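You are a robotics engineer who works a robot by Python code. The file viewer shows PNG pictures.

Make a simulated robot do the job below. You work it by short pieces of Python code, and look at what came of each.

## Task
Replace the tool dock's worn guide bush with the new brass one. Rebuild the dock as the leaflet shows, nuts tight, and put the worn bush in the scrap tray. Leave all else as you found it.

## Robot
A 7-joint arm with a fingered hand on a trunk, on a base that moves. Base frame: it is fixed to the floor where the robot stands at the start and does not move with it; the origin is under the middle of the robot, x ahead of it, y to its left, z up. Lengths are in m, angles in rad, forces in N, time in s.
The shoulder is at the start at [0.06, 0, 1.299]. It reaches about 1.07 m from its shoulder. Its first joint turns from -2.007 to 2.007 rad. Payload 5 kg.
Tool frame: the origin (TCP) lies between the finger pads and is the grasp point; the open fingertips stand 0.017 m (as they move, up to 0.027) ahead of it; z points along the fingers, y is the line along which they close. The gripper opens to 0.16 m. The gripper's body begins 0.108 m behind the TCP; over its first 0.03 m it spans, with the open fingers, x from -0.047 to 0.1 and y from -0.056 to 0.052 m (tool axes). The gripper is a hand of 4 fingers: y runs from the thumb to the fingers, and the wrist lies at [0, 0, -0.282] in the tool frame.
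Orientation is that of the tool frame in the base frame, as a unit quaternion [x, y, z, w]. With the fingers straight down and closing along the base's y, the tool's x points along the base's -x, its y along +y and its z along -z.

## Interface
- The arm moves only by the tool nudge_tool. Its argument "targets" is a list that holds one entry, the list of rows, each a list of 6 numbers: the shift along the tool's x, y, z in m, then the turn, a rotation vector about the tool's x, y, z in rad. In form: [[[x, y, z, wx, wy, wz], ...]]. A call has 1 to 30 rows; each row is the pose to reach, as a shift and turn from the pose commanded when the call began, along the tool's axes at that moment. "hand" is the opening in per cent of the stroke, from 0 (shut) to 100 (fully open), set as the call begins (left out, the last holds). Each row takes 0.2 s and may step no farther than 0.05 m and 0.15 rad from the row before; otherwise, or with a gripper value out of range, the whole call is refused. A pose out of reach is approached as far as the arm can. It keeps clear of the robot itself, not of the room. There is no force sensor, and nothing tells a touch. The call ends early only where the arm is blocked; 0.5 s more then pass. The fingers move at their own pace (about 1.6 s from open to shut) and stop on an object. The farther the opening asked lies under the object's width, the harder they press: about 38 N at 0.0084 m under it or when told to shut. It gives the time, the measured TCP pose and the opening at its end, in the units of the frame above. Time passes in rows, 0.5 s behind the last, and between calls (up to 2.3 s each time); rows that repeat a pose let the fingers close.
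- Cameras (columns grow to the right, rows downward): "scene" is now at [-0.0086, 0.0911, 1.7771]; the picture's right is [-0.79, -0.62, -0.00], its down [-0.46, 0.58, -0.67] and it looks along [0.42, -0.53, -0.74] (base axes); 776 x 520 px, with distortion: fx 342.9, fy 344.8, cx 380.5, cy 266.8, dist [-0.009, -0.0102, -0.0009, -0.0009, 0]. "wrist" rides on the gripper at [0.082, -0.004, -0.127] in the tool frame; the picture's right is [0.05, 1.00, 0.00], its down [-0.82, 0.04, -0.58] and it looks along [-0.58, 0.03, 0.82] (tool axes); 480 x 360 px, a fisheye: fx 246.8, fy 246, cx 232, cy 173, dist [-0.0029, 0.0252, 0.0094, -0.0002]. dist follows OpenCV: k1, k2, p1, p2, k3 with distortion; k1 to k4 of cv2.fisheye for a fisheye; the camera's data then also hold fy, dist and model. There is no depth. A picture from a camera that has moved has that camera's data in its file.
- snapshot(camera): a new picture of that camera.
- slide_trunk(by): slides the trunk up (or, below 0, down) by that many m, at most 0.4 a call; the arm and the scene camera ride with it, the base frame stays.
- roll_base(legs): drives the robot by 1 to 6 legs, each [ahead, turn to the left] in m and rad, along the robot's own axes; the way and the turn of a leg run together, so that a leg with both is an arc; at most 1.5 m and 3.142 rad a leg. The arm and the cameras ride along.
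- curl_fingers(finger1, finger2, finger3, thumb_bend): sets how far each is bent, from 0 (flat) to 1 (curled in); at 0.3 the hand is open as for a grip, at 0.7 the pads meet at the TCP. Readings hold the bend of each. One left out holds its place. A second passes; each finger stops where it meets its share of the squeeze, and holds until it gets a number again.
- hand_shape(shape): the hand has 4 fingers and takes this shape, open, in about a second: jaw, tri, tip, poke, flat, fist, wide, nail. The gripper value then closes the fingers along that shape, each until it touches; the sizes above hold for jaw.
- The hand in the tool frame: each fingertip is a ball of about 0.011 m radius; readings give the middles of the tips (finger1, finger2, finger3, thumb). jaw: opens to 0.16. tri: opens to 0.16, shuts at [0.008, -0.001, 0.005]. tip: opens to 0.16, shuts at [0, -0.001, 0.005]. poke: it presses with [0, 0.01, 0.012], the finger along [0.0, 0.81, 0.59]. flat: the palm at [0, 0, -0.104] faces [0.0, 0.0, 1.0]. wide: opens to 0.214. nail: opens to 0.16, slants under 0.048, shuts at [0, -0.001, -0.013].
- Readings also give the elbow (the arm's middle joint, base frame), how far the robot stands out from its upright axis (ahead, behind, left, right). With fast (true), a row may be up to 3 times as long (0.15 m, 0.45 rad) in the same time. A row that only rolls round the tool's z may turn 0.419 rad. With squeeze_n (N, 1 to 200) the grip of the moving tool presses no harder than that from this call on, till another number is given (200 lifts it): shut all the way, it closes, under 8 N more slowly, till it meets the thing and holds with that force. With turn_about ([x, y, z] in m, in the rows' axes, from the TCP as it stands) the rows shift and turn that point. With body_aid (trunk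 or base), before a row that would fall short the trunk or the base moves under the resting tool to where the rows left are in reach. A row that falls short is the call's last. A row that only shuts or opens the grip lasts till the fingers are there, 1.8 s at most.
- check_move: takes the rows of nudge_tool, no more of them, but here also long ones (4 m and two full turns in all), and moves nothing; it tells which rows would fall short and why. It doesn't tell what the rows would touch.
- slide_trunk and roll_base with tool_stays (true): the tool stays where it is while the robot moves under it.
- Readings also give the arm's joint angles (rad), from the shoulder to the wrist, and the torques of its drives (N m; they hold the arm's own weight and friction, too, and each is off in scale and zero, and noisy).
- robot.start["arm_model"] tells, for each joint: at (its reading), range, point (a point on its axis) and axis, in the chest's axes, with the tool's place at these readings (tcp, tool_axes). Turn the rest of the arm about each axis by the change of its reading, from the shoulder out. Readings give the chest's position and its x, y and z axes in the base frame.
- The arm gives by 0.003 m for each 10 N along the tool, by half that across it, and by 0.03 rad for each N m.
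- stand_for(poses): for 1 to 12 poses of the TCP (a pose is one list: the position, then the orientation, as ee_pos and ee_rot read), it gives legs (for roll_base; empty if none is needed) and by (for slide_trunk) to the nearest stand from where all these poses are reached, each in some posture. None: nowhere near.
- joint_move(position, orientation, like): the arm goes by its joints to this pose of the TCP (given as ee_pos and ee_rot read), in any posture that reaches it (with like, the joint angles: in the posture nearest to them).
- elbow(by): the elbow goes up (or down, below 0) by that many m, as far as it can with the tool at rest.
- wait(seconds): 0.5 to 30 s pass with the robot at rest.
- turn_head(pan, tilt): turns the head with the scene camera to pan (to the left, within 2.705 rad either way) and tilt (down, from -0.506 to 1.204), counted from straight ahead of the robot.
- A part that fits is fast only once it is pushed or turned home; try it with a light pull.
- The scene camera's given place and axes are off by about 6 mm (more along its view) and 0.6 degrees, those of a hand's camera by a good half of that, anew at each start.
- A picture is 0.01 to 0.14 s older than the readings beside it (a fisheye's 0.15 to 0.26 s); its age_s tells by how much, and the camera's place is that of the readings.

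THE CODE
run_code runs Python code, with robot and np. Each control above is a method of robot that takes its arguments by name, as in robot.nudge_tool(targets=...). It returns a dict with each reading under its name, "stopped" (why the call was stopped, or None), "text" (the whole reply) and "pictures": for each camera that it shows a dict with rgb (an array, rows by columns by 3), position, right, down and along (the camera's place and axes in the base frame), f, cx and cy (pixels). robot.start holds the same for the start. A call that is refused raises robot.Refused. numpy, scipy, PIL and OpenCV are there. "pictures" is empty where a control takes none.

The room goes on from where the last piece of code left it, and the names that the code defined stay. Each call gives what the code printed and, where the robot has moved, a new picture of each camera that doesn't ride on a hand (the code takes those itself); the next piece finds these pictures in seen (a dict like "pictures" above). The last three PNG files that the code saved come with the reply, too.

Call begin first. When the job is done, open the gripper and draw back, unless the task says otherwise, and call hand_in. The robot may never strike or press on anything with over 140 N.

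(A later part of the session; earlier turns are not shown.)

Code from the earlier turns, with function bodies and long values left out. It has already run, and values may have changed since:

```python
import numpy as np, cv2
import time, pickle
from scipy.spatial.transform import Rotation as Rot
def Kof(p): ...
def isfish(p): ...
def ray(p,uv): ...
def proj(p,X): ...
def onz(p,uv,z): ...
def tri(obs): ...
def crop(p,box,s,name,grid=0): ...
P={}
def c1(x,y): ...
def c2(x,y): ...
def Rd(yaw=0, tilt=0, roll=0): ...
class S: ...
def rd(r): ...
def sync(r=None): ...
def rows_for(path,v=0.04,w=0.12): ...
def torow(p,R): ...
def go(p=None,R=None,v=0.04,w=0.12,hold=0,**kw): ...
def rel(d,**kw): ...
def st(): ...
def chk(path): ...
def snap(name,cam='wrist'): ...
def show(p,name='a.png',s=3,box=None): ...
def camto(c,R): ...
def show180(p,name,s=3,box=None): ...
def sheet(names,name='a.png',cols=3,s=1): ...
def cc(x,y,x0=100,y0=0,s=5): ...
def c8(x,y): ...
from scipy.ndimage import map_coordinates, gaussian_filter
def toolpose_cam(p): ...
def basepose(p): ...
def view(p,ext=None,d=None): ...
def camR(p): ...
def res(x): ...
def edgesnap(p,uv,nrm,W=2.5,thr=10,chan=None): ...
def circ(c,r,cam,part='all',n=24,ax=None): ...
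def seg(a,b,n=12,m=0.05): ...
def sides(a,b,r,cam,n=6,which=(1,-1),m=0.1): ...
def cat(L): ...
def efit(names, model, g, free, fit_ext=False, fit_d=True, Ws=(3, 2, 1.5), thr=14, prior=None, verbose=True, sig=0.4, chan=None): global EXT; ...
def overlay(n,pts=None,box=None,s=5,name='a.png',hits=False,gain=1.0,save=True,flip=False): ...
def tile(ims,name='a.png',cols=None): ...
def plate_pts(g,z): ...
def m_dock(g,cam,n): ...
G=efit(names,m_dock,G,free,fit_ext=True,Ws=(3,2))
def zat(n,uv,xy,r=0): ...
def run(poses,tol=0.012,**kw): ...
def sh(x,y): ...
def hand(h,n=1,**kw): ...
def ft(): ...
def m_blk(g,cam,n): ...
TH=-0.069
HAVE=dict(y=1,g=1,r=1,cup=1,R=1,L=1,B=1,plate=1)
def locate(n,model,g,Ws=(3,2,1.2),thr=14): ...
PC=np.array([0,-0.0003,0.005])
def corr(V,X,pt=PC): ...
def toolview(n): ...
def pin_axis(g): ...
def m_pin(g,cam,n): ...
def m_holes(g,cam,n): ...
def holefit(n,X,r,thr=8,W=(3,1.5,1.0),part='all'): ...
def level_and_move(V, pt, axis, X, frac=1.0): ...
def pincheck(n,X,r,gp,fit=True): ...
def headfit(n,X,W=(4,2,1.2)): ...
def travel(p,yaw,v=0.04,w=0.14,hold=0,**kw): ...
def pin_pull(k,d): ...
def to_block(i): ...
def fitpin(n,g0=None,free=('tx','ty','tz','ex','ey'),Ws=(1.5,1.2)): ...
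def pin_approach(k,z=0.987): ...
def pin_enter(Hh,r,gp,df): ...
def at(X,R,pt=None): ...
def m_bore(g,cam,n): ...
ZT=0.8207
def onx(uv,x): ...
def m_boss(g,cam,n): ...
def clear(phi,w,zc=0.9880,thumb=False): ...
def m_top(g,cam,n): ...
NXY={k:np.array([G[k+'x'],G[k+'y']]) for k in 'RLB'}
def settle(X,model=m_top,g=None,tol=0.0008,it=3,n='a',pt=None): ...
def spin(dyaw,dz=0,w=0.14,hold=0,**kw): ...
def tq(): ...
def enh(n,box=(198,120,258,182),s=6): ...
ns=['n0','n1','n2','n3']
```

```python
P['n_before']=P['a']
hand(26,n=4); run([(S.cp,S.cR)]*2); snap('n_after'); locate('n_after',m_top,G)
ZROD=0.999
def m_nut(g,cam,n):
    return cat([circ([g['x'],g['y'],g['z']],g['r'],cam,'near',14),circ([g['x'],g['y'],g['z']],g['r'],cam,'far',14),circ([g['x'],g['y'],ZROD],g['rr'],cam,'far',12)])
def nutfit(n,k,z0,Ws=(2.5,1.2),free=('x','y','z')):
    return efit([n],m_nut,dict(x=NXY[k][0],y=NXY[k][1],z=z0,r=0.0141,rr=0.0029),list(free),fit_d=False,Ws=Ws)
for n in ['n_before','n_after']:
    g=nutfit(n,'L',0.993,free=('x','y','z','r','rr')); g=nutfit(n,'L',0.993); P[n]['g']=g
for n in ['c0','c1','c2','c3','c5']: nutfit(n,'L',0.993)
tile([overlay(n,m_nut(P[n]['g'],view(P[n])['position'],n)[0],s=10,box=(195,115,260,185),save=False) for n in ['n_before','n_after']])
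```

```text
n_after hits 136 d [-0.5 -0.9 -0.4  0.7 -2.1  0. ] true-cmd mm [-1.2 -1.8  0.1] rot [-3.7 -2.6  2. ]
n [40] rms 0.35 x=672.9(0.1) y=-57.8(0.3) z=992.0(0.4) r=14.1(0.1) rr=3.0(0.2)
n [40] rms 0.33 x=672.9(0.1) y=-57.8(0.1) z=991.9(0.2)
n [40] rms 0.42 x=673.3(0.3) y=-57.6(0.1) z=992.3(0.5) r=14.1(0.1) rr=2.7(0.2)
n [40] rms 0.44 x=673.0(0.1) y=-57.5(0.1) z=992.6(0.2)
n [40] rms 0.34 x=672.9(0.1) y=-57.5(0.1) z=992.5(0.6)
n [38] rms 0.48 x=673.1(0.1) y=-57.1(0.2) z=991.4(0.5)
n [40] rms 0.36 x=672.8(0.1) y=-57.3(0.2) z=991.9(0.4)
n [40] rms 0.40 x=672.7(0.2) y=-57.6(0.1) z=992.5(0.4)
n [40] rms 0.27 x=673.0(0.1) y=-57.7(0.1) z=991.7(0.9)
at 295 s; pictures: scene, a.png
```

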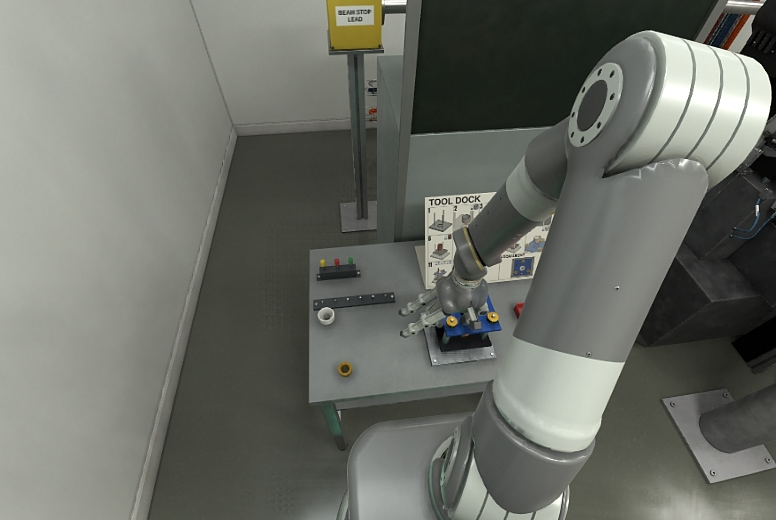

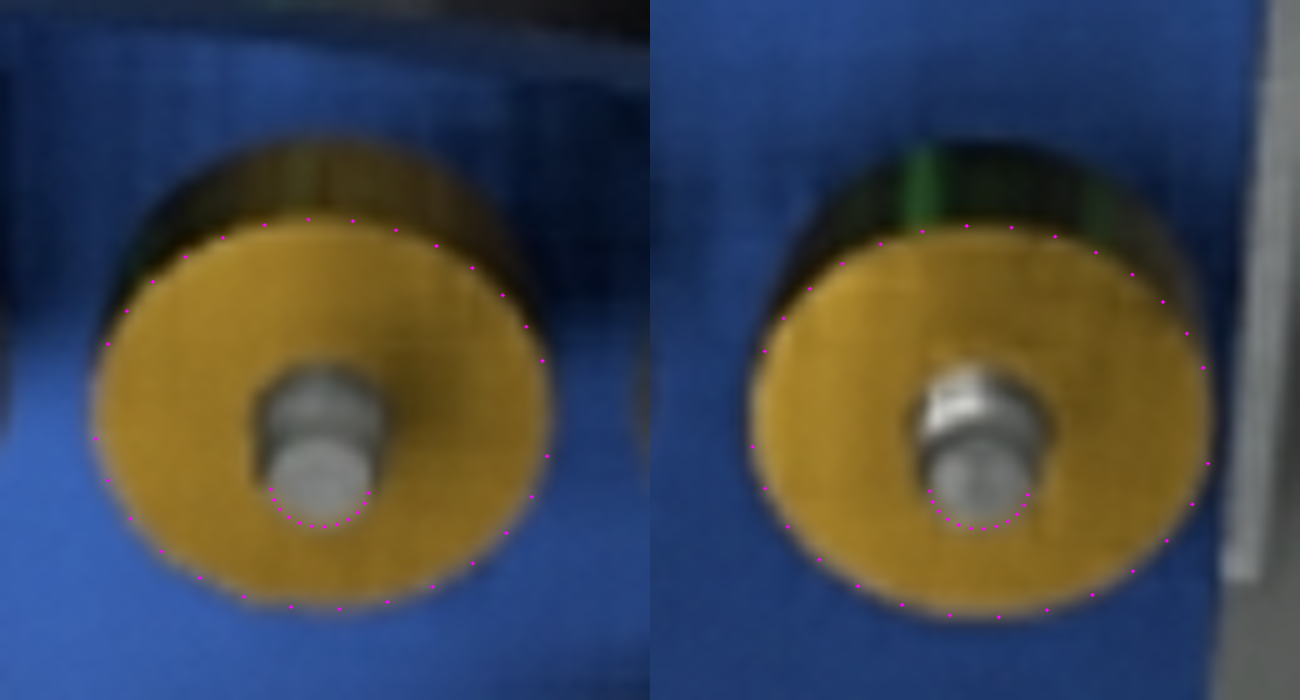

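```python
def rewind(k,yaw,z,lift=0.016):
    c=np.r_[NXY[k],z]; off=S.cp+S.cR.apply(PC)-np.r_[NXY[k],0]; off[2]=0
    rel([0,0,lift],v=0.008); spin(yaw-S.yaw,w=0.3); go(at(c+off,S.cR),v=0.008,hold=4)
def pinch(b=0.652):
    rd(robot.curl_fingers(finger1=0,finger2=b+0.003,finger3=0,thumb_bend=b)); ft(); tq()
def unpinch(b=0.595):
    rd(robot.curl_fingers(finger1=0,finger2=b,finger3=0,thumb_bend=b))
rewind('L',np.radians(243),0.9890); V=settle([*NXY['L'],0.9890])
pinch(); snap('n0'); st()
for i in range(3):
    spin(np.radians(57),dz=0.0005,w=0.14,hold=1); st(); tq(); snap('n%d'%(i+1))
ft(); unpinch(); ft(); run([(S.cp,S.cR)]*2); snap('n4'); locate('n4',m_top,G); g=nutfit('n4','L',0.994)
tile([overlay(n,None,s=5,box=(195,115,260,185),save=False,gain=1.2) for n in ['n0','n1','n2','n3','n4']])
```

```text
a hits 139 d [-0.2 -0.3 -0.9 -0.2 -0.8 -1.2] true-cmd mm [-0.2 -1.4  1.3] rot [ 0.9 -3.6  3.1]
  left [-0.9988  0.0101 -1.3216]
a hits 137 d [-0.1  0.5  0.1 -0.8 -0.9 -0.6] true-cmd mm [-0.4 -0.2  1.2] rot [ 0.7 -4.   3.1]
  left [-0.0435 -1.2332 -0.2238]
a hits 140 d [ 0.6 -0.1 -0.3 -0.2 -0.7 -0.3] true-cmd mm [-0.6 -1.1  1.4] rot [ 0.8 -3.2  3.3]
  left [ 0.1495  0.6693 -0.2243]
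w 0.1395 bend [0.0, 0.65, 0.0, 0.64] [[30.1, 127.4, -17.6], [-0.6, 21.5, 6.7], [-29.9, 126.2, -16.7], [0.3, -23.4, 4.1]]
tq [0.29, -17.53, 0.52, -5.39, 0.11, -0.09, 0.14]
t 302.4 p [ 0.6729 -0.0579  0.9949] err mm [-0.7 -0.6  2.1] rot err [ 0.002 -0.003  0.003] w 0.1395 q [0.106, 0.435, -0.122, 2.342, 0.042, 0.428, -0.084]
t 305.0 p [ 0.672  -0.0576  0.9944] err mm [-1.6 -0.6  1.1] rot err [-0.002  0.001 -0.   ] w 0.1391 q [0.326, 0.435, 0.117, 2.34, -0.25, 0.435, -0.808]
tq [0.11, -17.47, 1.2, -4.24, -0.06, -0.05, 0.12]
t 307.0 p [ 0.6722 -0.0584  0.9932] err mm [-1.1 -1.5 -0.6] rot err [-0.006 -0.002  0.004] w 0.1403 q [0.538, 0.457, 0.349, 2.342, -0.536, 0.457, -1.553]
tq [-1.7, -15.24, 3.39, -4.69, 0.16, -0.13, 0.06]
t 309.0 p [ 0.6728 -0.0573  0.9944] err mm [-0.3 -0.3  0.1] rot err [-0.007 -0.004  0.003] w 0.1397 q [0.749, 0.503, 0.574, 2.344, -0.791, 0.517, -2.354]
tq [0.07, -16.77, 4.56, -4.61, 0.07, 0.18, 0.12]
w 0.1397 bend [0.0, 0.64, 0.0, 0.65] [[30.1, 127.4, -17.6], [0.6, 21.9, 6.1], [-29.9, 126.2, -16.7], [0.0, -23.4, 4.6]]
w 0.1511 bend [0.0, 0.58, 0.0, 0.59] [[30.1, 127.4, -17.6], [-0.9, 33.8, 5.4], [-29.9, 126.2, -16.7], [0.0, -35.2, 3.5]]
n4 hits 120 d [ 0.7 -1.  -1.2 -0.8 -1.1  2.2] true-cmd mm [-0.4 -1.  -0.9] rot [-2.4 -3.5  0.4]
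n [40] rms 0.34 x=673.0(0.1) y=-57.5(0.1) z=992.7(0.2)
at 311 s; pictures: scene, a.png
```

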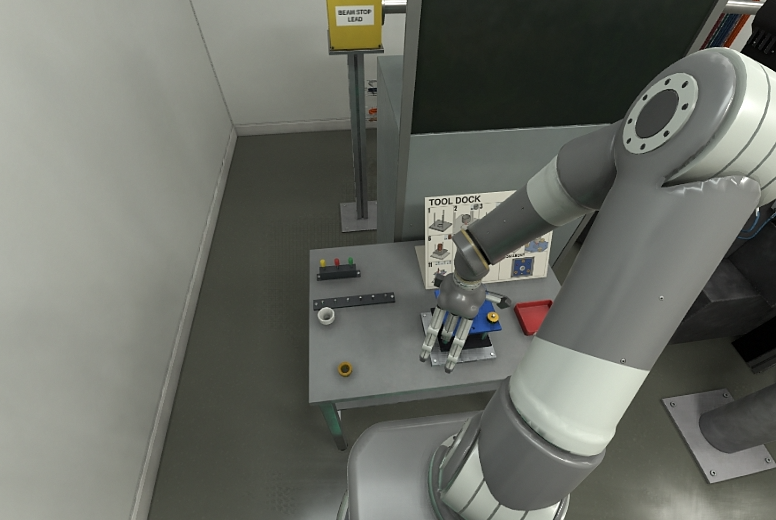

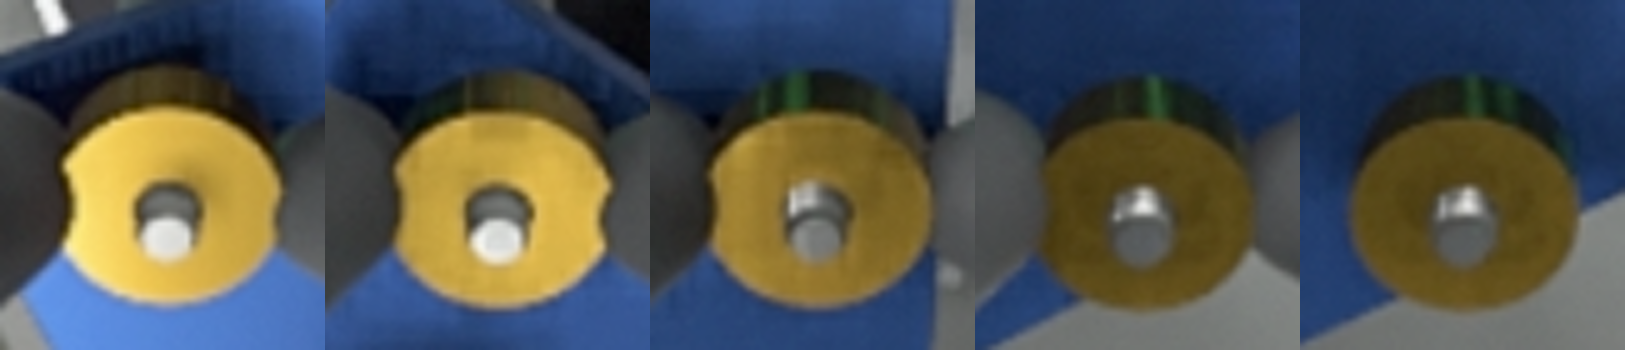

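```python
rewind('L',np.radians(270.8),0.9880); hand(26,n=2); V=settle([*NXY['L'],0.9880],it=1); P['m0']=P['a']; g=nutfit('m0','L',0.993)
hand(0,n=1,squeeze_n=18); hand(0,n=5); ft(); tq(); st(); snap('n0')
for i in range(3):
    spin(np.radians(50),dz=0.0003,w=0.12,hold=1); st(); tq(); ft(); snap('n%d'%(i+1))
hand(26,n=4); run([(S.cp,S.cR)]*2); snap('n4'); locate('n4',m_top,G); g=nutfit('n4','L',0.994)
tile([overlay(n,None,s=5,box=(195,115,260,185),save=False,gain=1.2) for n in ['n_before','m0','n0','n1','n2','n3','n4']],cols=4)
```

```text
a hits 129 d [-0.7 -0.5 -0.9  0.2 -1.2 -1.8] true-cmd mm [-2.3  0.   0.2] rot [-0.3  1.6 -2.4]
  left [ 1.8981 -0.5071 -0.2176]
a hits 138 d [-0.5 -0.2 -0.8 -0.4 -1.9 -1.3] true-cmd mm [-2.   0.1  0.9] rot [-0.6 -1.2 -2.2]
  left [ 0.1298 -0.1826 -0.719 ]
n [40] rms 0.32 x=673.0(0.1) y=-57.6(0.1) z=992.7(0.2)
w 0.0169 bend [0.22, 0.68, 0.22, 0.64] [[30.5, 100.0, 2.4], [-0.2, 13.7, 6.5], [-29.7, 101.2, 2.6], [-0.1, -22.9, 3.5]]
tq [0.17, -17.12, 0.36, -3.32, -0.08, 1.21, 0.11]
t 321.3 p [ 0.6753 -0.0574  0.9921] err mm [ 0.2  0.1 -0.7] rot err [ 0.001 -0.004  0.003] w 0.0169 q [0.265, 0.436, 0.049, 2.337, -0.164, 0.424, -0.374]
t 323.6 p [ 0.6764 -0.0566  0.9938] err mm [1.5 0.7 0.7] rot err [ 0.001 -0.004  0.001] w 0.0161 q [0.461, 0.45, 0.262, 2.335, -0.41, 0.443, -1.031]
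tq [2.83, -17.77, -0.38, -4.13, -0.51, 0.96, 0.1]
w 0.0161 bend [0.26, 0.68, 0.27, 0.64] [[29.6, 94.6, 5.5], [-0.2, 14.9, 5.6], [-30.7, 94.5, 3.9], [-0.1, -22.9, 3.5]]
t 325.8 p [ 0.6719 -0.0547  0.9928] err mm [-2.8  2.5 -0.6] rot err [ 0.004  0.002 -0.004] w 0.0164 q [0.642, 0.482, 0.463, 2.337, -0.641, 0.49, -1.712]
tq [1.88, -18.25, 1.77, -7.16, -0.64, -0.29, 0.06]
w 0.0164 bend [0.27, 0.68, 0.27, 0.64] [[29.6, 93.4, 4.9], [-0.4, 13.9, 5.7], [-30.7, 94.5, 3.9], [-0.1, -22.9, 3.5]]
t 327.7 p [ 0.6719 -0.0576  0.9935] err mm [-2.6 -0.2 -0.2] rot err [0.004 0.005 0.005] w 0.0163 q [0.815, 0.529, 0.646, 2.342, -0.857, 0.548, -2.435]
tq [0.96, -18.75, 4.67, -8.3, -0.58, -0.68, 0.02]
w 0.0163 bend [0.27, 0.68, 0.27, 0.64] [[29.6, 93.4, 4.9], [-0.4, 13.9, 5.7], [-30.7, 94.5, 3.9], [-0.1, -22.9, 3.5]]
n4 hits 106 d [-0.2 -0.8 -0.9 -2.9 -1.9  4.5] true-cmd mm [-1.4 -0.6  0.2] rot [ 2.2 -5.2  5.7]
n [40] rms 0.38 x=672.9(0.1) y=-57.8(0.1) z=993.1(0.2)
at 330 s; pictures: scene, a.png
```

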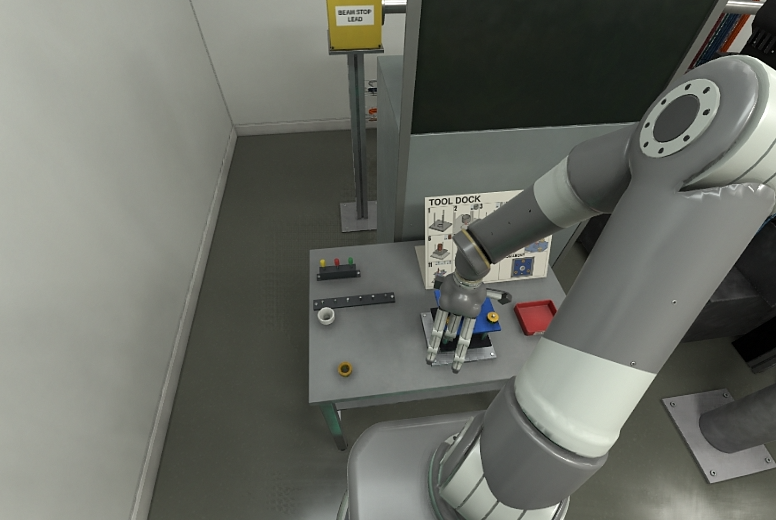

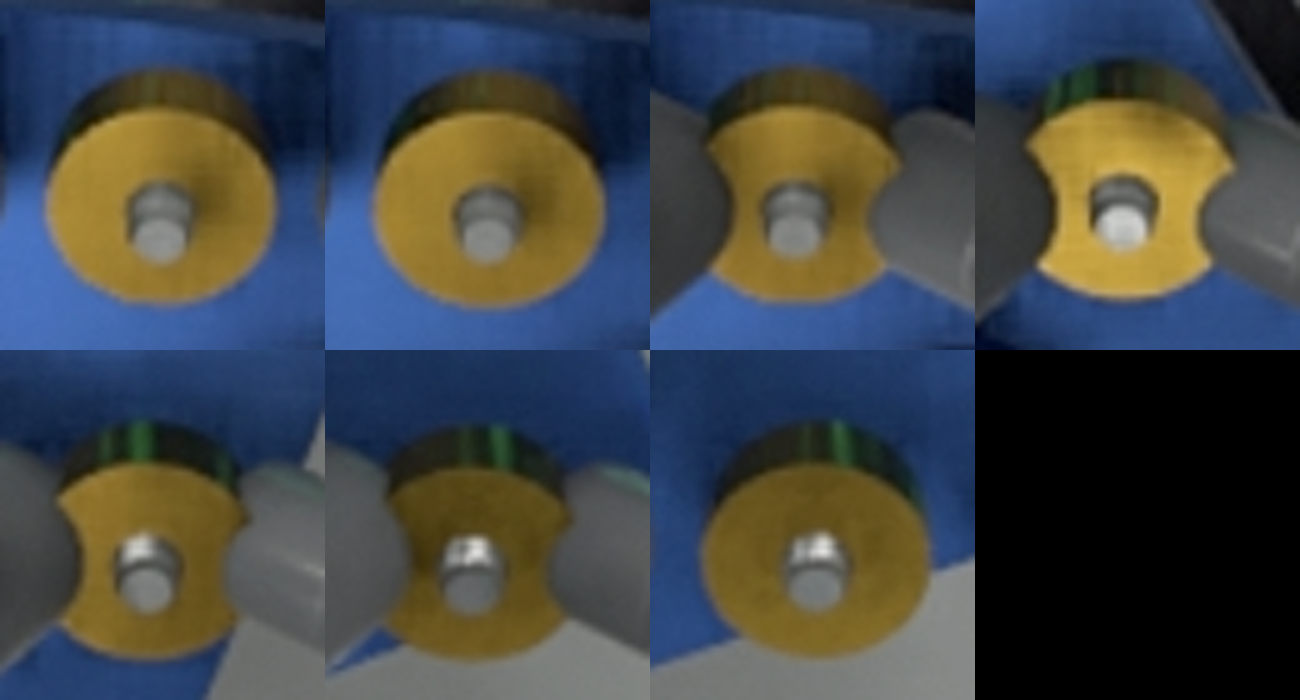

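```python
def locq(n):
    P[n].setdefault('have',dict(HAVE)); efit([n],m_top,G,[],Ws=(3,1.5),verbose=False); return view(P[n])
def nutz(n,k,z0,Ws=(2.5,1.2)):
    g=efit([n],m_nut,dict(x=NXY[k][0],y=NXY[k][1],z=z0,r=0.0141,rr=0.0029),['x','y','z'],fit_d=False,Ws=Ws,verbose=False); return g['z']
def center(X,tol=0.0008,it=2):
    for i in range(it+1):
        snap('a'); V=locq('a'); d=corr(V,X,PC); assert np.linalg.norm(d)<0.006,d
        if np.linalg.norm(d[:2])<tol and abs(d[2])<0.001 or i==it: return V,d
        rel(d*0.75,hold=3)
NZ={'L':0.9931,'R':0.992,'B':0.992}; TURN={'L':431,'R':0,'B':0}; PITCH=0.00125
def pinch(b=0.658): rd(robot.curl_fingers(finger1=0,finger2=b+0.003,finger3=0,thumb_bend=b))
def stroke(k,y0,y1,b=0.658,pull=0.003,grip=0.0052):
    zc=max(NZ[k]-grip,0.9880)
    rewind(k,np.radians(y0),zc); V,d=center([*NXY[k],zc]); z0=nutz('a',k,NZ[k])
    pinch(b); spin(np.radians(y1-y0),dz=PITCH*(y1-y0)/360,w=0.2,hold=2); t=S.r['joint torques']; TURN[k]+=y1-y0
    snap('n1'); locq('n1'); z1=nutz('n1',k,z0+PITCH*(y1-y0)/360); z2=z1
    if pull:
        rel([0,0,pull],v=0.0015,hold=3); snap('n2'); locq('n2'); z2=nutz('n2',k,z1+pull/2,Ws=(3,1.5,1.2))
    print(k,'turn',TURN[k],'z %.1f -> %.1f pull %.1f'%(z0*1e3,z1*1e3,z2*1e3),'tq',t[4:],'off',np.round(d*1e3,1))
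    NZ[k]=z1
    if z2-z1>0.0014: return True
    unpinch(); return False
HAVE['L']=2
run([(S.cp,S.cR)],squeeze_n=12); unpinch()
for i in range(3):
    free_=stroke('L',243,423)
    if free_: break
tile([overlay(n,None,s=6,box=(190,110,265,190),save=False,gain=1.2) for n in ['a','n1','n2']])
```

```text
L turn 611 z 993.3 -> 993.7 pull 993.8 tq [0.06, 0.09, 0.12] off [-0.4 -0.1 -0.9]
L turn 791 z 994.1 -> 994.5 pull 994.3 tq [0.17, 0.12, 0.11] off [0.1 0.2 0. ]
L turn 971 z 994.7 -> 994.8 pull 994.6 tq [-0.28, -0.14, 0.16] off [ 0.7 -0.   0. ]
at 377 s; pictures: scene, a.png
```

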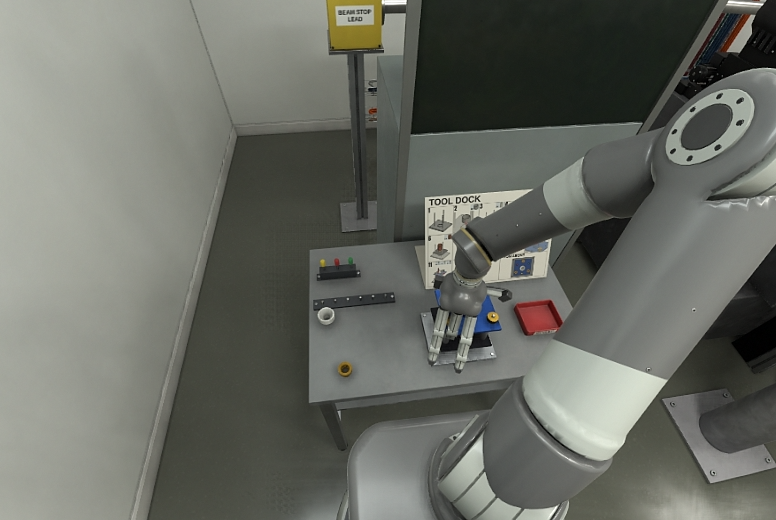

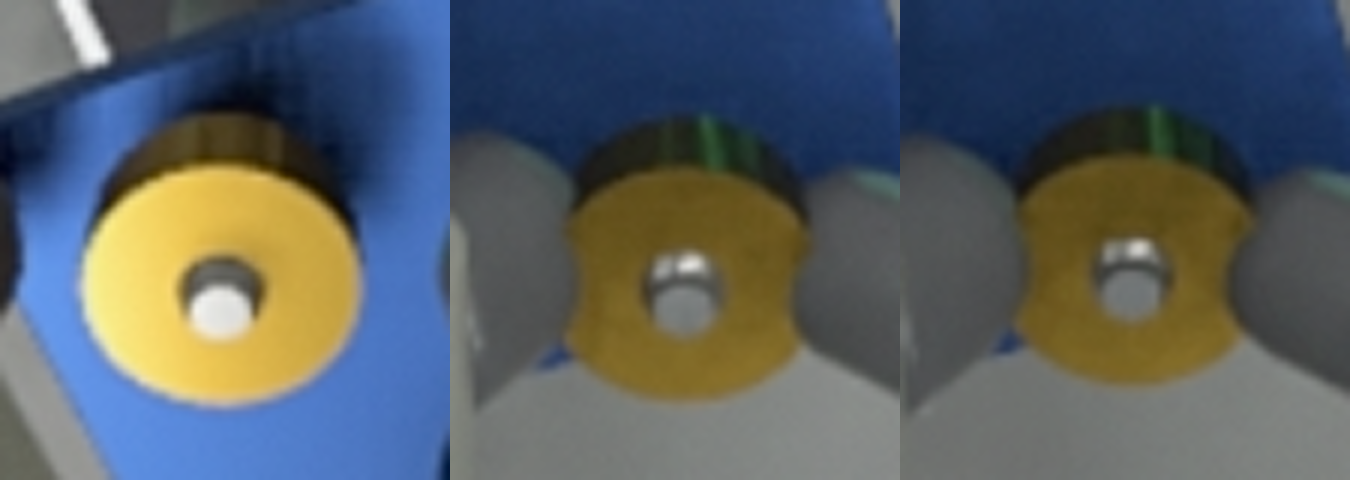

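```python
for i in range(3):
    free_=stroke('L',243,423,b=0.662)
    if free_: break
tile([overlay(n,None,s=6,box=(190,110,265,190),save=False,gain=1.2) for n in ['a','n1','n2']])
```

```text
L turn 1151 z 995.0 -> 995.3 pull 995.4 tq [0.34, 0.79, 0.12] off [-0.1 -0.2 -0.7]
L turn 1331 z 995.7 -> 995.8 pull 995.9 tq [-0.46, -0.32, 0.16] off [-0.  -0.  -0.2]
L turn 1511 z 996.5 -> 996.7 pull 996.5 tq [-0.29, 0.72, -0.05] off [ 0.3 -0.   0.5]
at 420 s; pictures: scene, a.png
```

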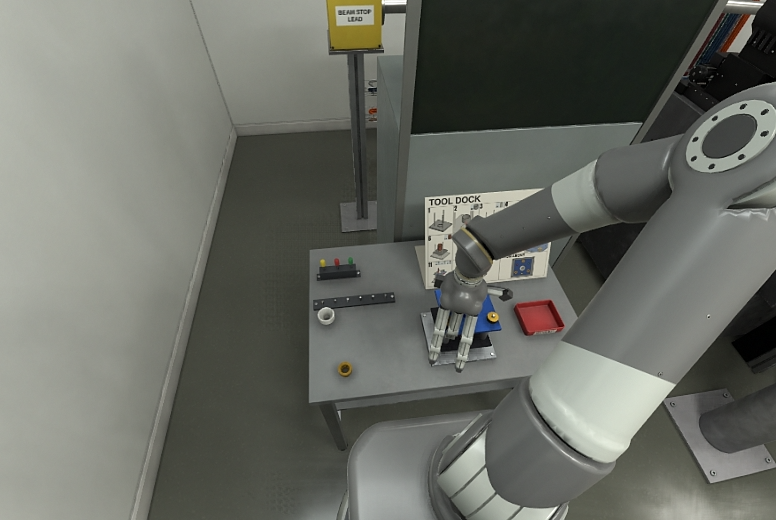

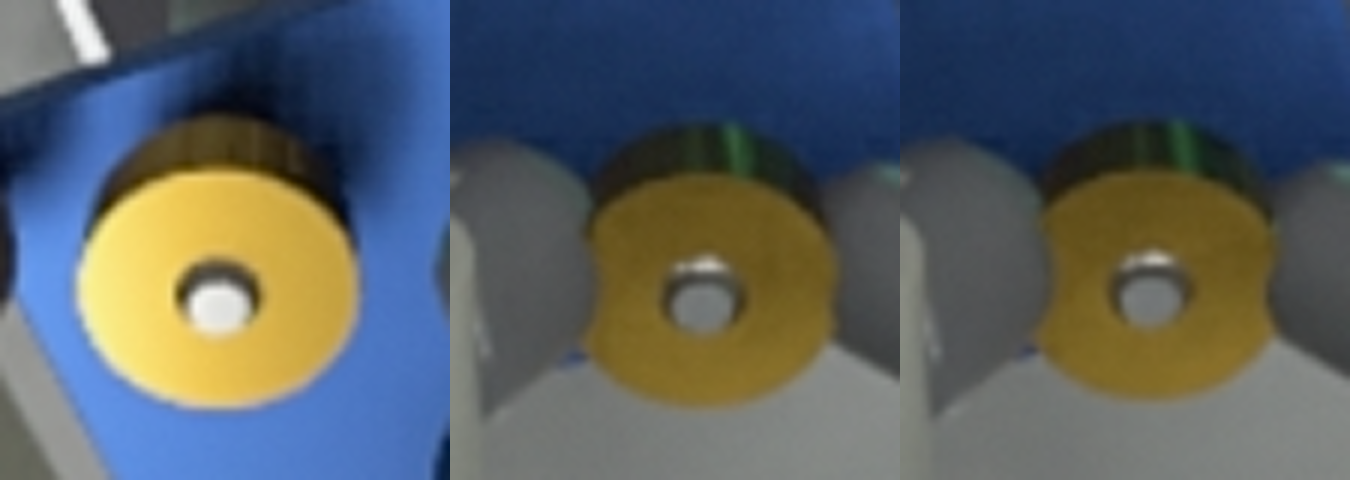

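```python
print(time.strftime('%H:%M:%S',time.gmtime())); st(); print(S.r['elbow'], S.r.get("joints allow a turn about the tool's z of"))
rel([0,0,0.02],v=0.008); spin(np.radians(235)-S.yaw,w=0.3); st(); print(S.r['elbow'])
rd(robot.elbow(by=0.1)); st(); print(S.r['elbow'])
spin(np.radians(60)-S.yaw,w=0.3); st(); print(S.r['elbow'])
print([(z,round(clear(0,21,z),1),round(clear(0,21,z,True),1),round(clear(0,42,z),1)) for z in (0.990,0.992,0.994,0.996)])
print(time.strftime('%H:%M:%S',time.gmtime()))
```

```text
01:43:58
t 419.9 p [ 0.6748 -0.0591  1.0004] err mm [ 0.3 -1.2  1.2] rot err [-0.002 -0.001  0.002] w 0.1494 q [0.991, 0.597, 0.852, 2.337, -1.066, 0.667, -2.353]
[0.4532, -0.1413, 1.5991] None
t 423.8 p [ 0.6734 -0.0591  1.0182] err mm [-1.6 -0.9 -1. ] rot err [ 0.005  0.003 -0.007] w 0.1495 q [0.419, 0.377, 0.213, 2.335, -0.304, 0.517, 0.339]
[0.4741, -0.0243, 1.6369]
t 424.2 p [ 0.6749 -0.0573  1.019 ] err mm [-0.1  0.9 -0.2] rot err [ 0.004  0.    -0.001] w 0.1495 q [0.419, 0.375, 0.215, 2.335, -0.305, 0.517, 0.335]
[0.4741, -0.0243, 1.6369]
t 427.4 p [ 0.6732 -0.0584  1.0192] err mm [-1.3 -0.5 -0. ] rot err [ 0.     0.    -0.007] w 0.1495 q [-0.281, 0.424, -0.546, 2.339, 0.34, 0.559, 2.786]
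[0.5039, 0.0674, 1.6325]
[(0.99, np.float64(0.1), np.float64(2.2), np.float64(-6.8)), (0.992, np.float64(1.6), np.float64(3.0), np.float64(-5.4)), (0.994, np.float64(3.1), np.float64(3.8), np.float64(-3.9)), (0.996, np.float64(4.6), np.float64(4.7), np.float64(-2.4))]
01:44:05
at 427 s; pictures: scene
```

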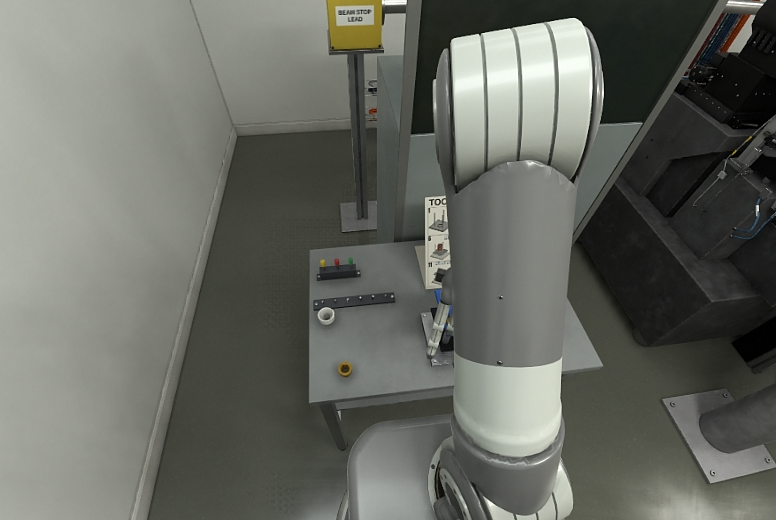

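```python
def m_nut2(g,cam,n):
    return cat([circ([g['x'],g['y'],g['z']],g['r'],cam,(-1.0,1.0),14),circ([g['x'],g['y'],g['z']],g['r'],cam,(np.pi-1,np.pi+1),14)])
def nutz(n,k,z0,Ws=(2.5,1.2)):
    g0=dict(x=NXY[k][0],y=NXY[k][1],z=z0,r=0.0141,rr=0.0029)
    if z0<0.9965: g=efit([n],m_nut,g0,['x','y','z'],fit_d=False,Ws=Ws,verbose=False)
    else: g=efit([n],m_nut2,g0,['x','y','z'],fit_d=False,Ws=Ws,verbose=False,prior={'x':0.00005,'y':0.00005})
    P[n]['g']=g; return g['z']
for i in range(3):
    free_=stroke('L',70,430,b=0.660,grip=0.0046)
    print(S.r['joint angles'])
    if free_: break
tile([overlay(n,m_nut2(P[n]['g'],view(P[n])['position'],n)[0],s=6,box=(190,110,265,190),save=False,gain=1.2) for n in ['a','n1','n2']])
```

```text
L turn 1871 z 997.9 -> 998.4 pull 1000.7 tq [0.36, 1.75, 0.1] off [ 0.4  1.2 -0.2]
[1.023, 0.621, 0.888, 2.339, -1.115, 0.688, -2.443]
at 443 s; pictures: scene, a.png
```

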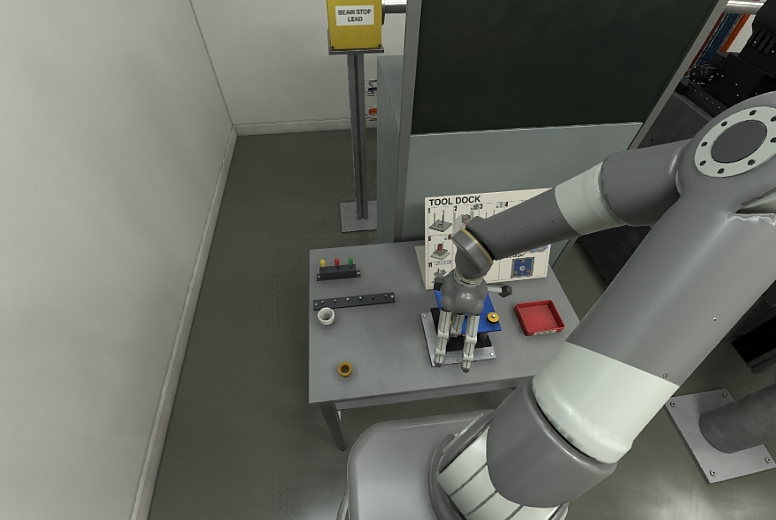

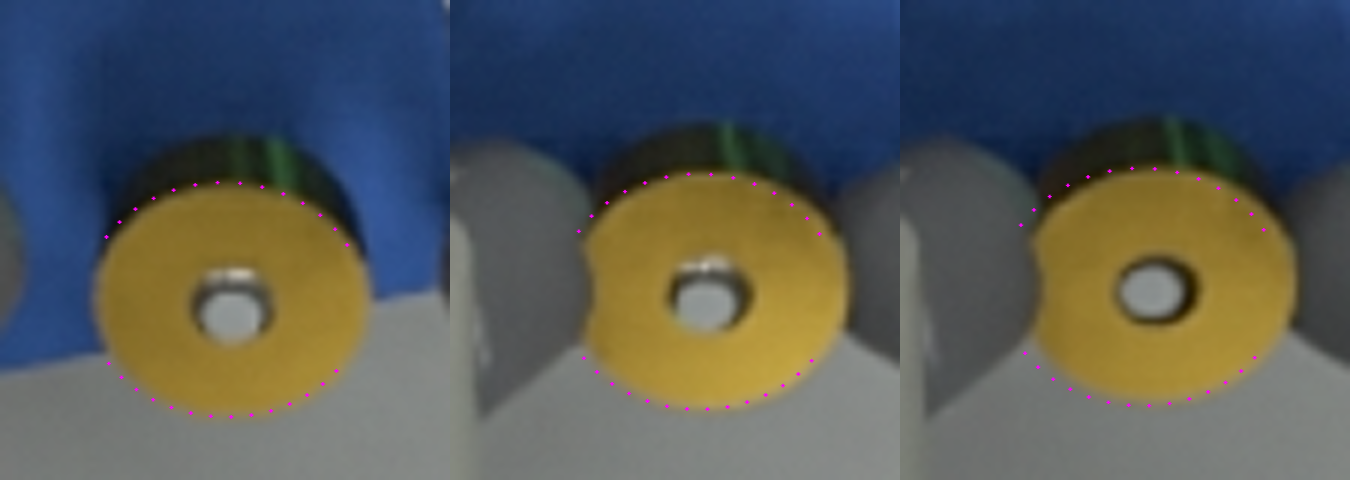

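```python
rel(S.cR.apply([0,-0.0012,0]),hold=2); tq(); ft()
rel([0,0,0.010],v=0.003,hold=2); tq(); snap('n1')
rel([0,0,0.014],v=0.003,hold=3); tq(); ft(); snap('n2')
rel([0,0,0.02],v=0.005,hold=3); HAVE['L']=0; snap('L_off'); V=locate('L_off',m_top,G)
tile([overlay(n,None,s=5,box=(180,80,280,190),save=False,gain=1.2) for n in ['n1','n2','L_off']])
```

```text
tq [0.71, -17.81, 5.55, -3.73, 0.33, 1.51, 0.02]
w 0.1363 bend [0.0, 0.63, 0.02, 0.66] [[30.2, 126.5, -16.9], [-0.8, 23.8, 7.4], [-30.7, 124.0, -13.3], [-0.1, -20.1, 4.1]]
tq [-0.15, -16.32, 5.54, -3.85, 0.25, 1.01, 0.11]
tq [0.31, -16.32, 7.26, -6.14, 0.07, 0.11, 0.13]
w 0.1332 bend [0.0, 0.61, 0.02, 0.66] [[30.2, 126.5, -16.9], [-0.8, 27.4, 8.5], [-30.7, 124.0, -13.3], [0.3, -17.4, 2.7]]
L_off hits 105 d [-0.5  0.6  0.   0.5  1.   0.2] true-cmd mm [-1.8 -0.7 -0.2] rot [ 3.   2.  -1.1]
at 448 s; pictures: scene, a.png
```

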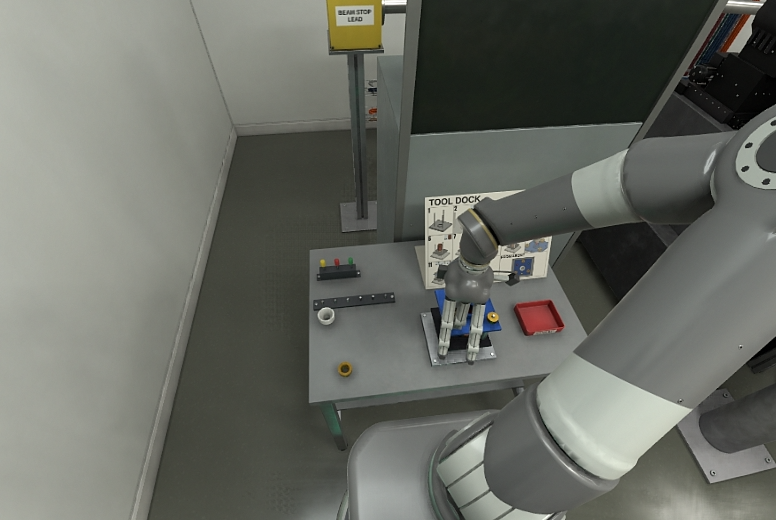

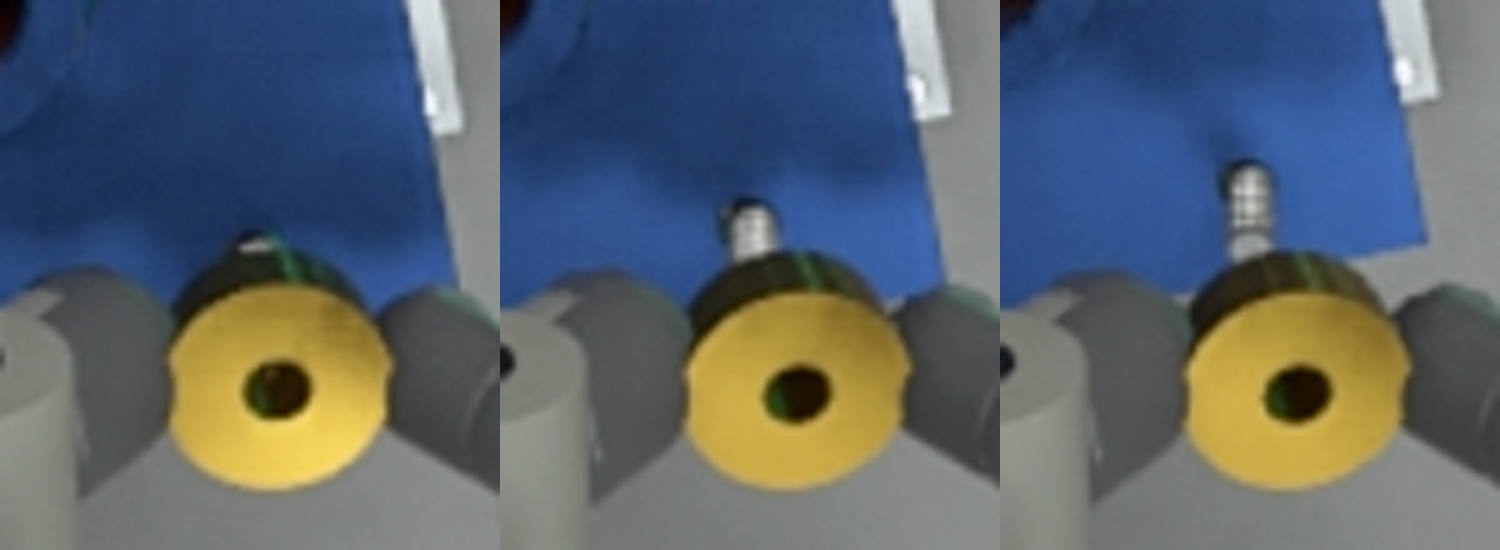

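```python
KH=0.0115; NH=0.018
def axis_of(g): a=np.array([g['ax']*10,g['ay']*10,0]); a[2]=np.sqrt(1-a@a); return a
def m_nuth(g,cam,n):
    top=np.array([g['x'],g['y'],g['z']]); a=axis_of(g)
    return cat([circ(top,0.0141,cam,(-1.0,1.0),14,a),circ(top,0.0141,cam,(np.pi-1.1,np.pi+1.1),14,a),circ(top,g['rb'],cam,'all',10,a),circ(top+a*KH,0.0141,cam,(-1.1,1.1),14,a)])
def fitnut(n,g0,free=('x','y','z','ax','ay'),Ws=(3,2,1.2)):
    t=toolview(n); g=efit([t],m_nuth,g0,list(free),fit_d=False,Ws=Ws,thr=8,prior={'x':0.001}); return g
gn=fitnut('L_off',dict(x=0,y=0.004,z=0.0,ax=0,ay=0.015,rb=0.0042),free=('x','y','z','ax','ay','rb')); print(axis_of(gn))
overlay('L_off_T',m_nuth(gn,view(P['L_off_T'])['position'],0)[0],s=12)
```

```text
n [44] rms 0.34 x=0.3(0.4) y=7.0(0.1) z=-0.5(0.6) ax=-0.0(1.0) ay=-12.7(1.6) rb=4.1(0.1)
[-0.0001 -0.1275  0.9918]
at 448 s; pictures: a.png
```

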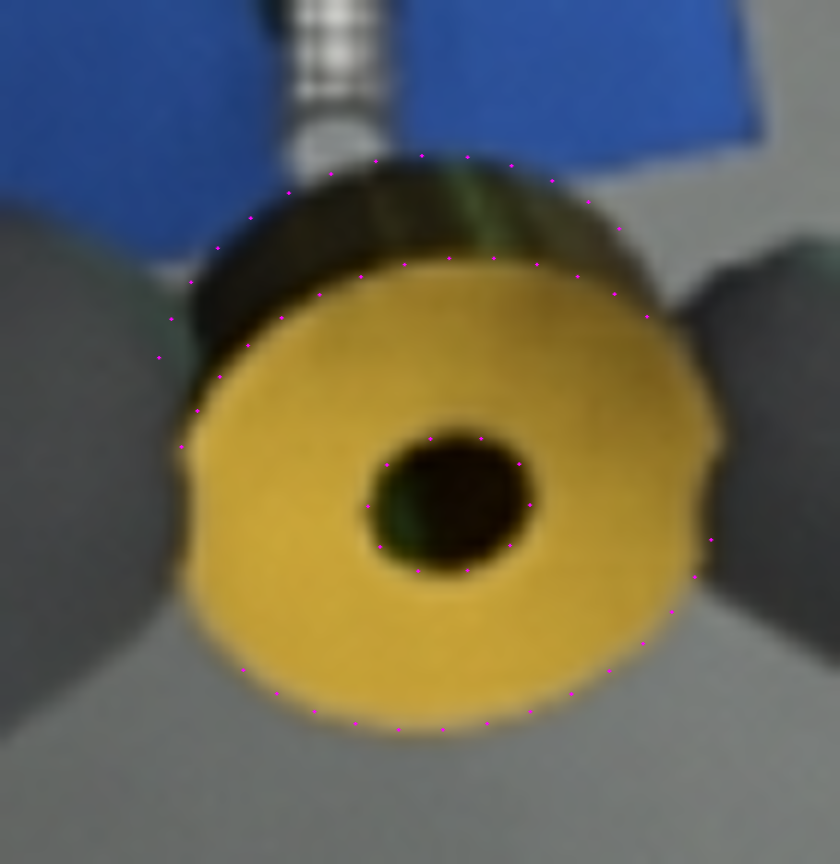

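```python
U=np.array([np.cos(TH),np.sin(TH)]); Vv=np.array([-np.sin(TH),np.cos(TH)])
PP=np.array([0.735,0.095]); FOOT={'L':PP-0.032*U+0.045*Vv,'R':PP-0.032*U-0.045*Vv,'B':PP+0.055*U}; print(FOOT)
YB=1.5*np.pi+TH
def nut_park(k,gn):
    a=axis_of(gn); bot=np.array([gn['x'],gn['y'],gn['z']])+a*NH
    travel([S.cp[0],S.cp[1],1.07],S.yaw,v=0.02); travel([*FOOT[k],1.07],YB,v=0.025); go([*FOOT[k],0.90],v=0.025,hold=2)
    snap('a'); gn=fitnut('a',gn); a=axis_of(gn); bot=np.array([gn['x'],gn['y'],gn['z']])+a*NH
    V=view(P['a']); p,R=level_and_move(V,bot,a,[*FOOT[k],ZT+0.012],frac=0.8); go(p,R,v=0.012,w=0.04,hold=3)
    snap('a'); V=view(P['a']); b=V['tp']+V['tR'].apply(bot); tips=V['tp']+V['tR'].apply(np.array(S.r['fingertips'])); print('bottom',b,'tips',tips[[1,3],2]-[0.011,0.013]); tq()
    rel([0,0,ZT+0.0003-b[2]],v=0.002,hold=3); st(); tq(); snap('n1')
    return gn
gn=nut_park('L',gn)
tile([overlay(n,None,s=5,box=(170,90,300,200),save=False,gain=1.2) for n in ['a','n1']])
```

```text
{'L': array([0.7062, 0.1421]), 'R': array([0.7   , 0.0523]), 'B': array([0.7899, 0.0912])}
n [49] rms 0.36 x=0.1(0.3) y=7.3(0.1) z=0.1(0.5) ax=0.6(0.9) ay=-14.0(1.3)
bottom [0.7055 0.1424 0.8301] tips [0.831  0.8297]
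tq [-0.2, -22.65, -0.87, -2.1, 0.01, -0.16, 0.02]
t 459.0 p [0.6988 0.1421 0.8398] err mm [-0.7  0.5  2.3] rot err [-0.002 -0.001 -0.001] w 0.1323 q [-0.482, 0.883, -0.147, 2.257, -0.597, -0.136, 1.044]
tq [-0.61, -22.12, -0.48, -3.22, 0.09, -0.34, 0.23]
at 459 s; pictures: scene, a.png
```

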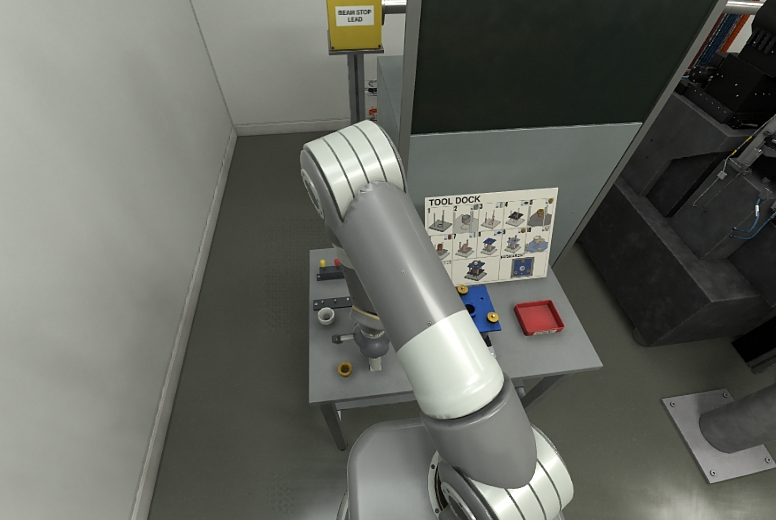

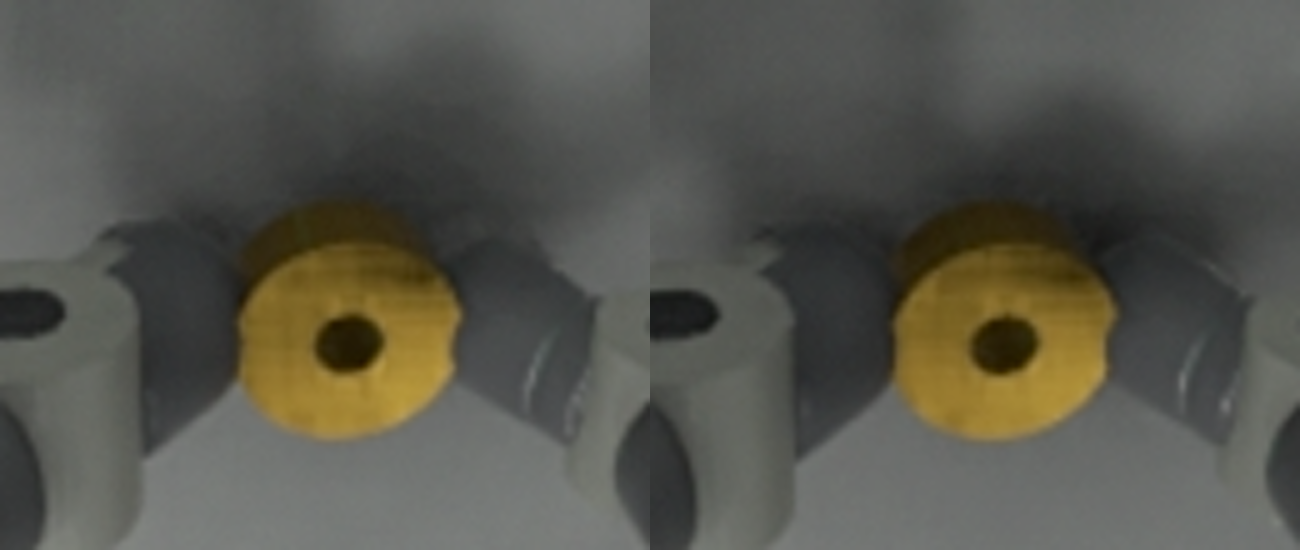

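```python
rel([0,0,-0.001],hold=2); tq(); unpinch(0.58); ft(); snap('n1'); rel([0,0,0.03],v=0.008,hold=3); snap('n2'); st()
tile([overlay(n,None,s=5,box=(170,80,300,200),save=False,gain=1.2) for n in ['n1','n2']])
def standfit(n,xy,z=ZT+NH,r=0.0141):
    f=lambda g,cam,n: cat([circ([g['x'],g['y'],g['z']],r,cam,'all',24)])
    g=efit([n],f,dict(x=xy[0],y=xy[1],z=z),['x','y','z'],fit_d=False,Ws=(6,3,1.2)); return np.array([g['x'],g['y'],g['z']])
NUTP={'L':standfit('n2',FOOT['L'])}
```

```text
tq [-0.5, -17.14, 1.77, 1.01, -0.36, 0.51, 0.1]
w 0.1436 bend [0.0, 0.58, 0.02, 0.61] [[30.2, 126.5, -16.9], [0.2, 34.0, 7.5], [-30.7, 124.0, -13.3], [-0.7, -27.7, 2.0]]
t 462.9 p [0.7004 0.1414 0.8672] err mm [ 0.9 -0.2  0.7] rot err [-0.002 -0.001  0.001] w 0.1548 q [-0.442, 0.799, -0.11, 2.29, -0.628, -0.072, 1.018]
n [24] rms 0.38 x=705.6(0.1) y=141.3(0.4) z=836.6(0.7)
at 463 s; pictures: scene, a.png
```

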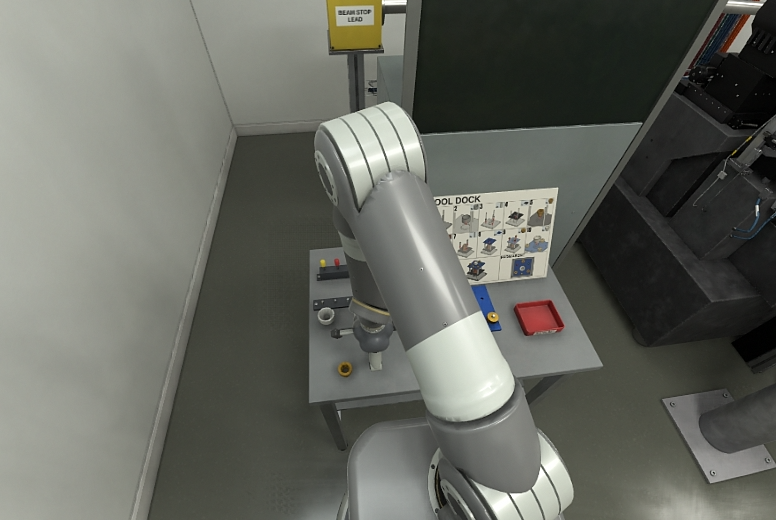

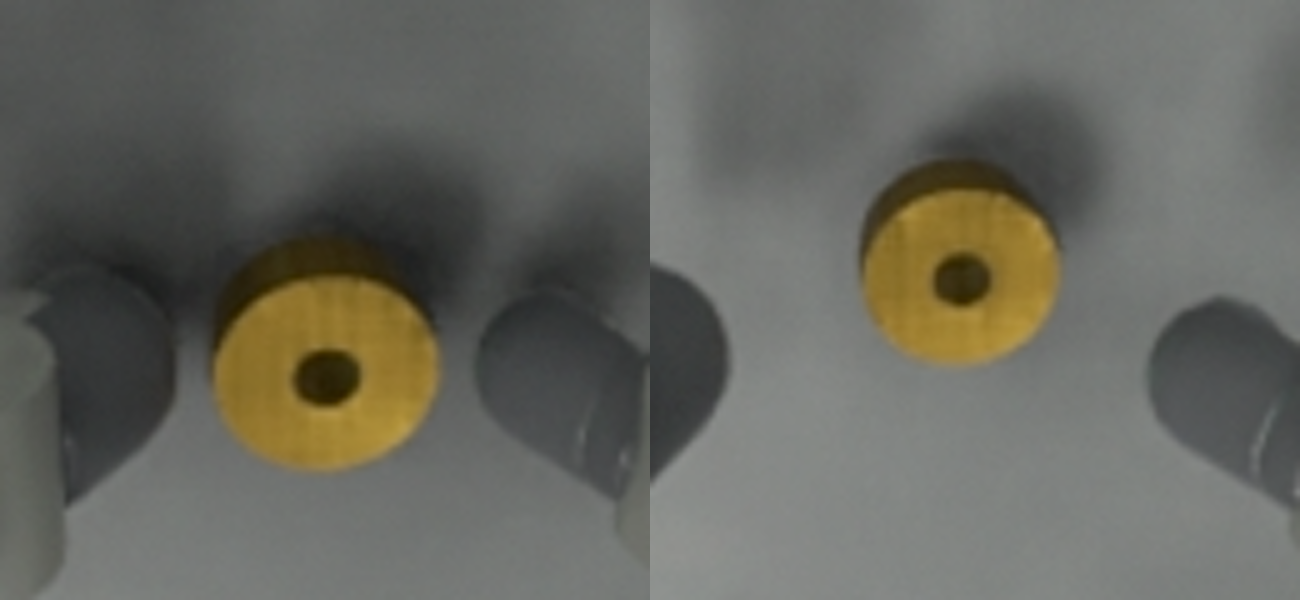

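```python
def to_nut(k,yaw,zc):
    rel([0,0,max(0,1.07-S.cp[2])],v=0.04); travel(at([*NXY[k],1.06],Rd(yaw)),yaw,w=0.14)
    go(at([*NXY[k],1.015],Rd(yaw)),v=0.015); go(at([*NXY[k],zc],Rd(yaw)),v=0.008,hold=4)
    V,d=center([*NXY[k],zc]); print(d*1e3); st(); return V
unpinch()
V=to_nut('R',np.radians(60),0.9882); print(nutz('a','R',0.992)); P['R_tight']=P['a']
hand(0,n=1,squeeze_n=18); hand(0,n=5); ft(); tq(); snap('n0')
log=[]
for i in range(12):
    spin(0.04); log.append((S.r['joint torques'][6],round((S.R*S.cR.inv()).as_rotvec()[2],3)))
print(log); ft(); snap('n1')
tile([overlay(n,None,s=6,box=(190,110,265,190),save=False,gain=1.2) for n in ['a','n0','n1']])
```

```text
[ 0.3822 -0.5644 -0.751 ]
t 476.1 p [ 0.6659 -0.165   0.9928] err mm [-0.1 -1.2  1.3] rot err [ 0.003 -0.005  0.002] w 0.1502 q [0.232, 0.503, -0.269, 2.231, 0.187, 0.51, 2.693]
0.9919926326373057
w 0.0167 bend [0.06, 0.67, 0.05, 0.65] [[30.8, 120.4, -11.0], [-0.1, 16.3, 4.9], [-30.3, 120.4, -10.8], [0.1, -20.4, 2.8]]
tq [-0.63, -21.0, -0.85, -4.2, -0.11, 0.56, 0.1]
[(0.21, np.float64(0.002)), (0.2, np.float64(0.002)), (0.08, np.float64(0.002)), (0.09, np.float64(-0.002)), (0.19, np.float64(-0.0)), (0.23, np.float64(-0.003)), (0.15, np.float64(-0.002)), (0.21, np.float64(-0.003)), (0.2, np.float64(0.002)), (0.19, np.float64(-0.001)), (0.25, np.float64(-0.003)), (0.12, np.float64(0.001))]
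w 0.0175 bend [0.27, 0.67, 0.15, 0.65] [[29.7, 94.3, 4.9], [-0.1, 17.3, 4.5], [-29.9, 108.4, -2.4], [0.1, -19.9, 2.8]]
at 486 s; pictures: scene, a.png
```

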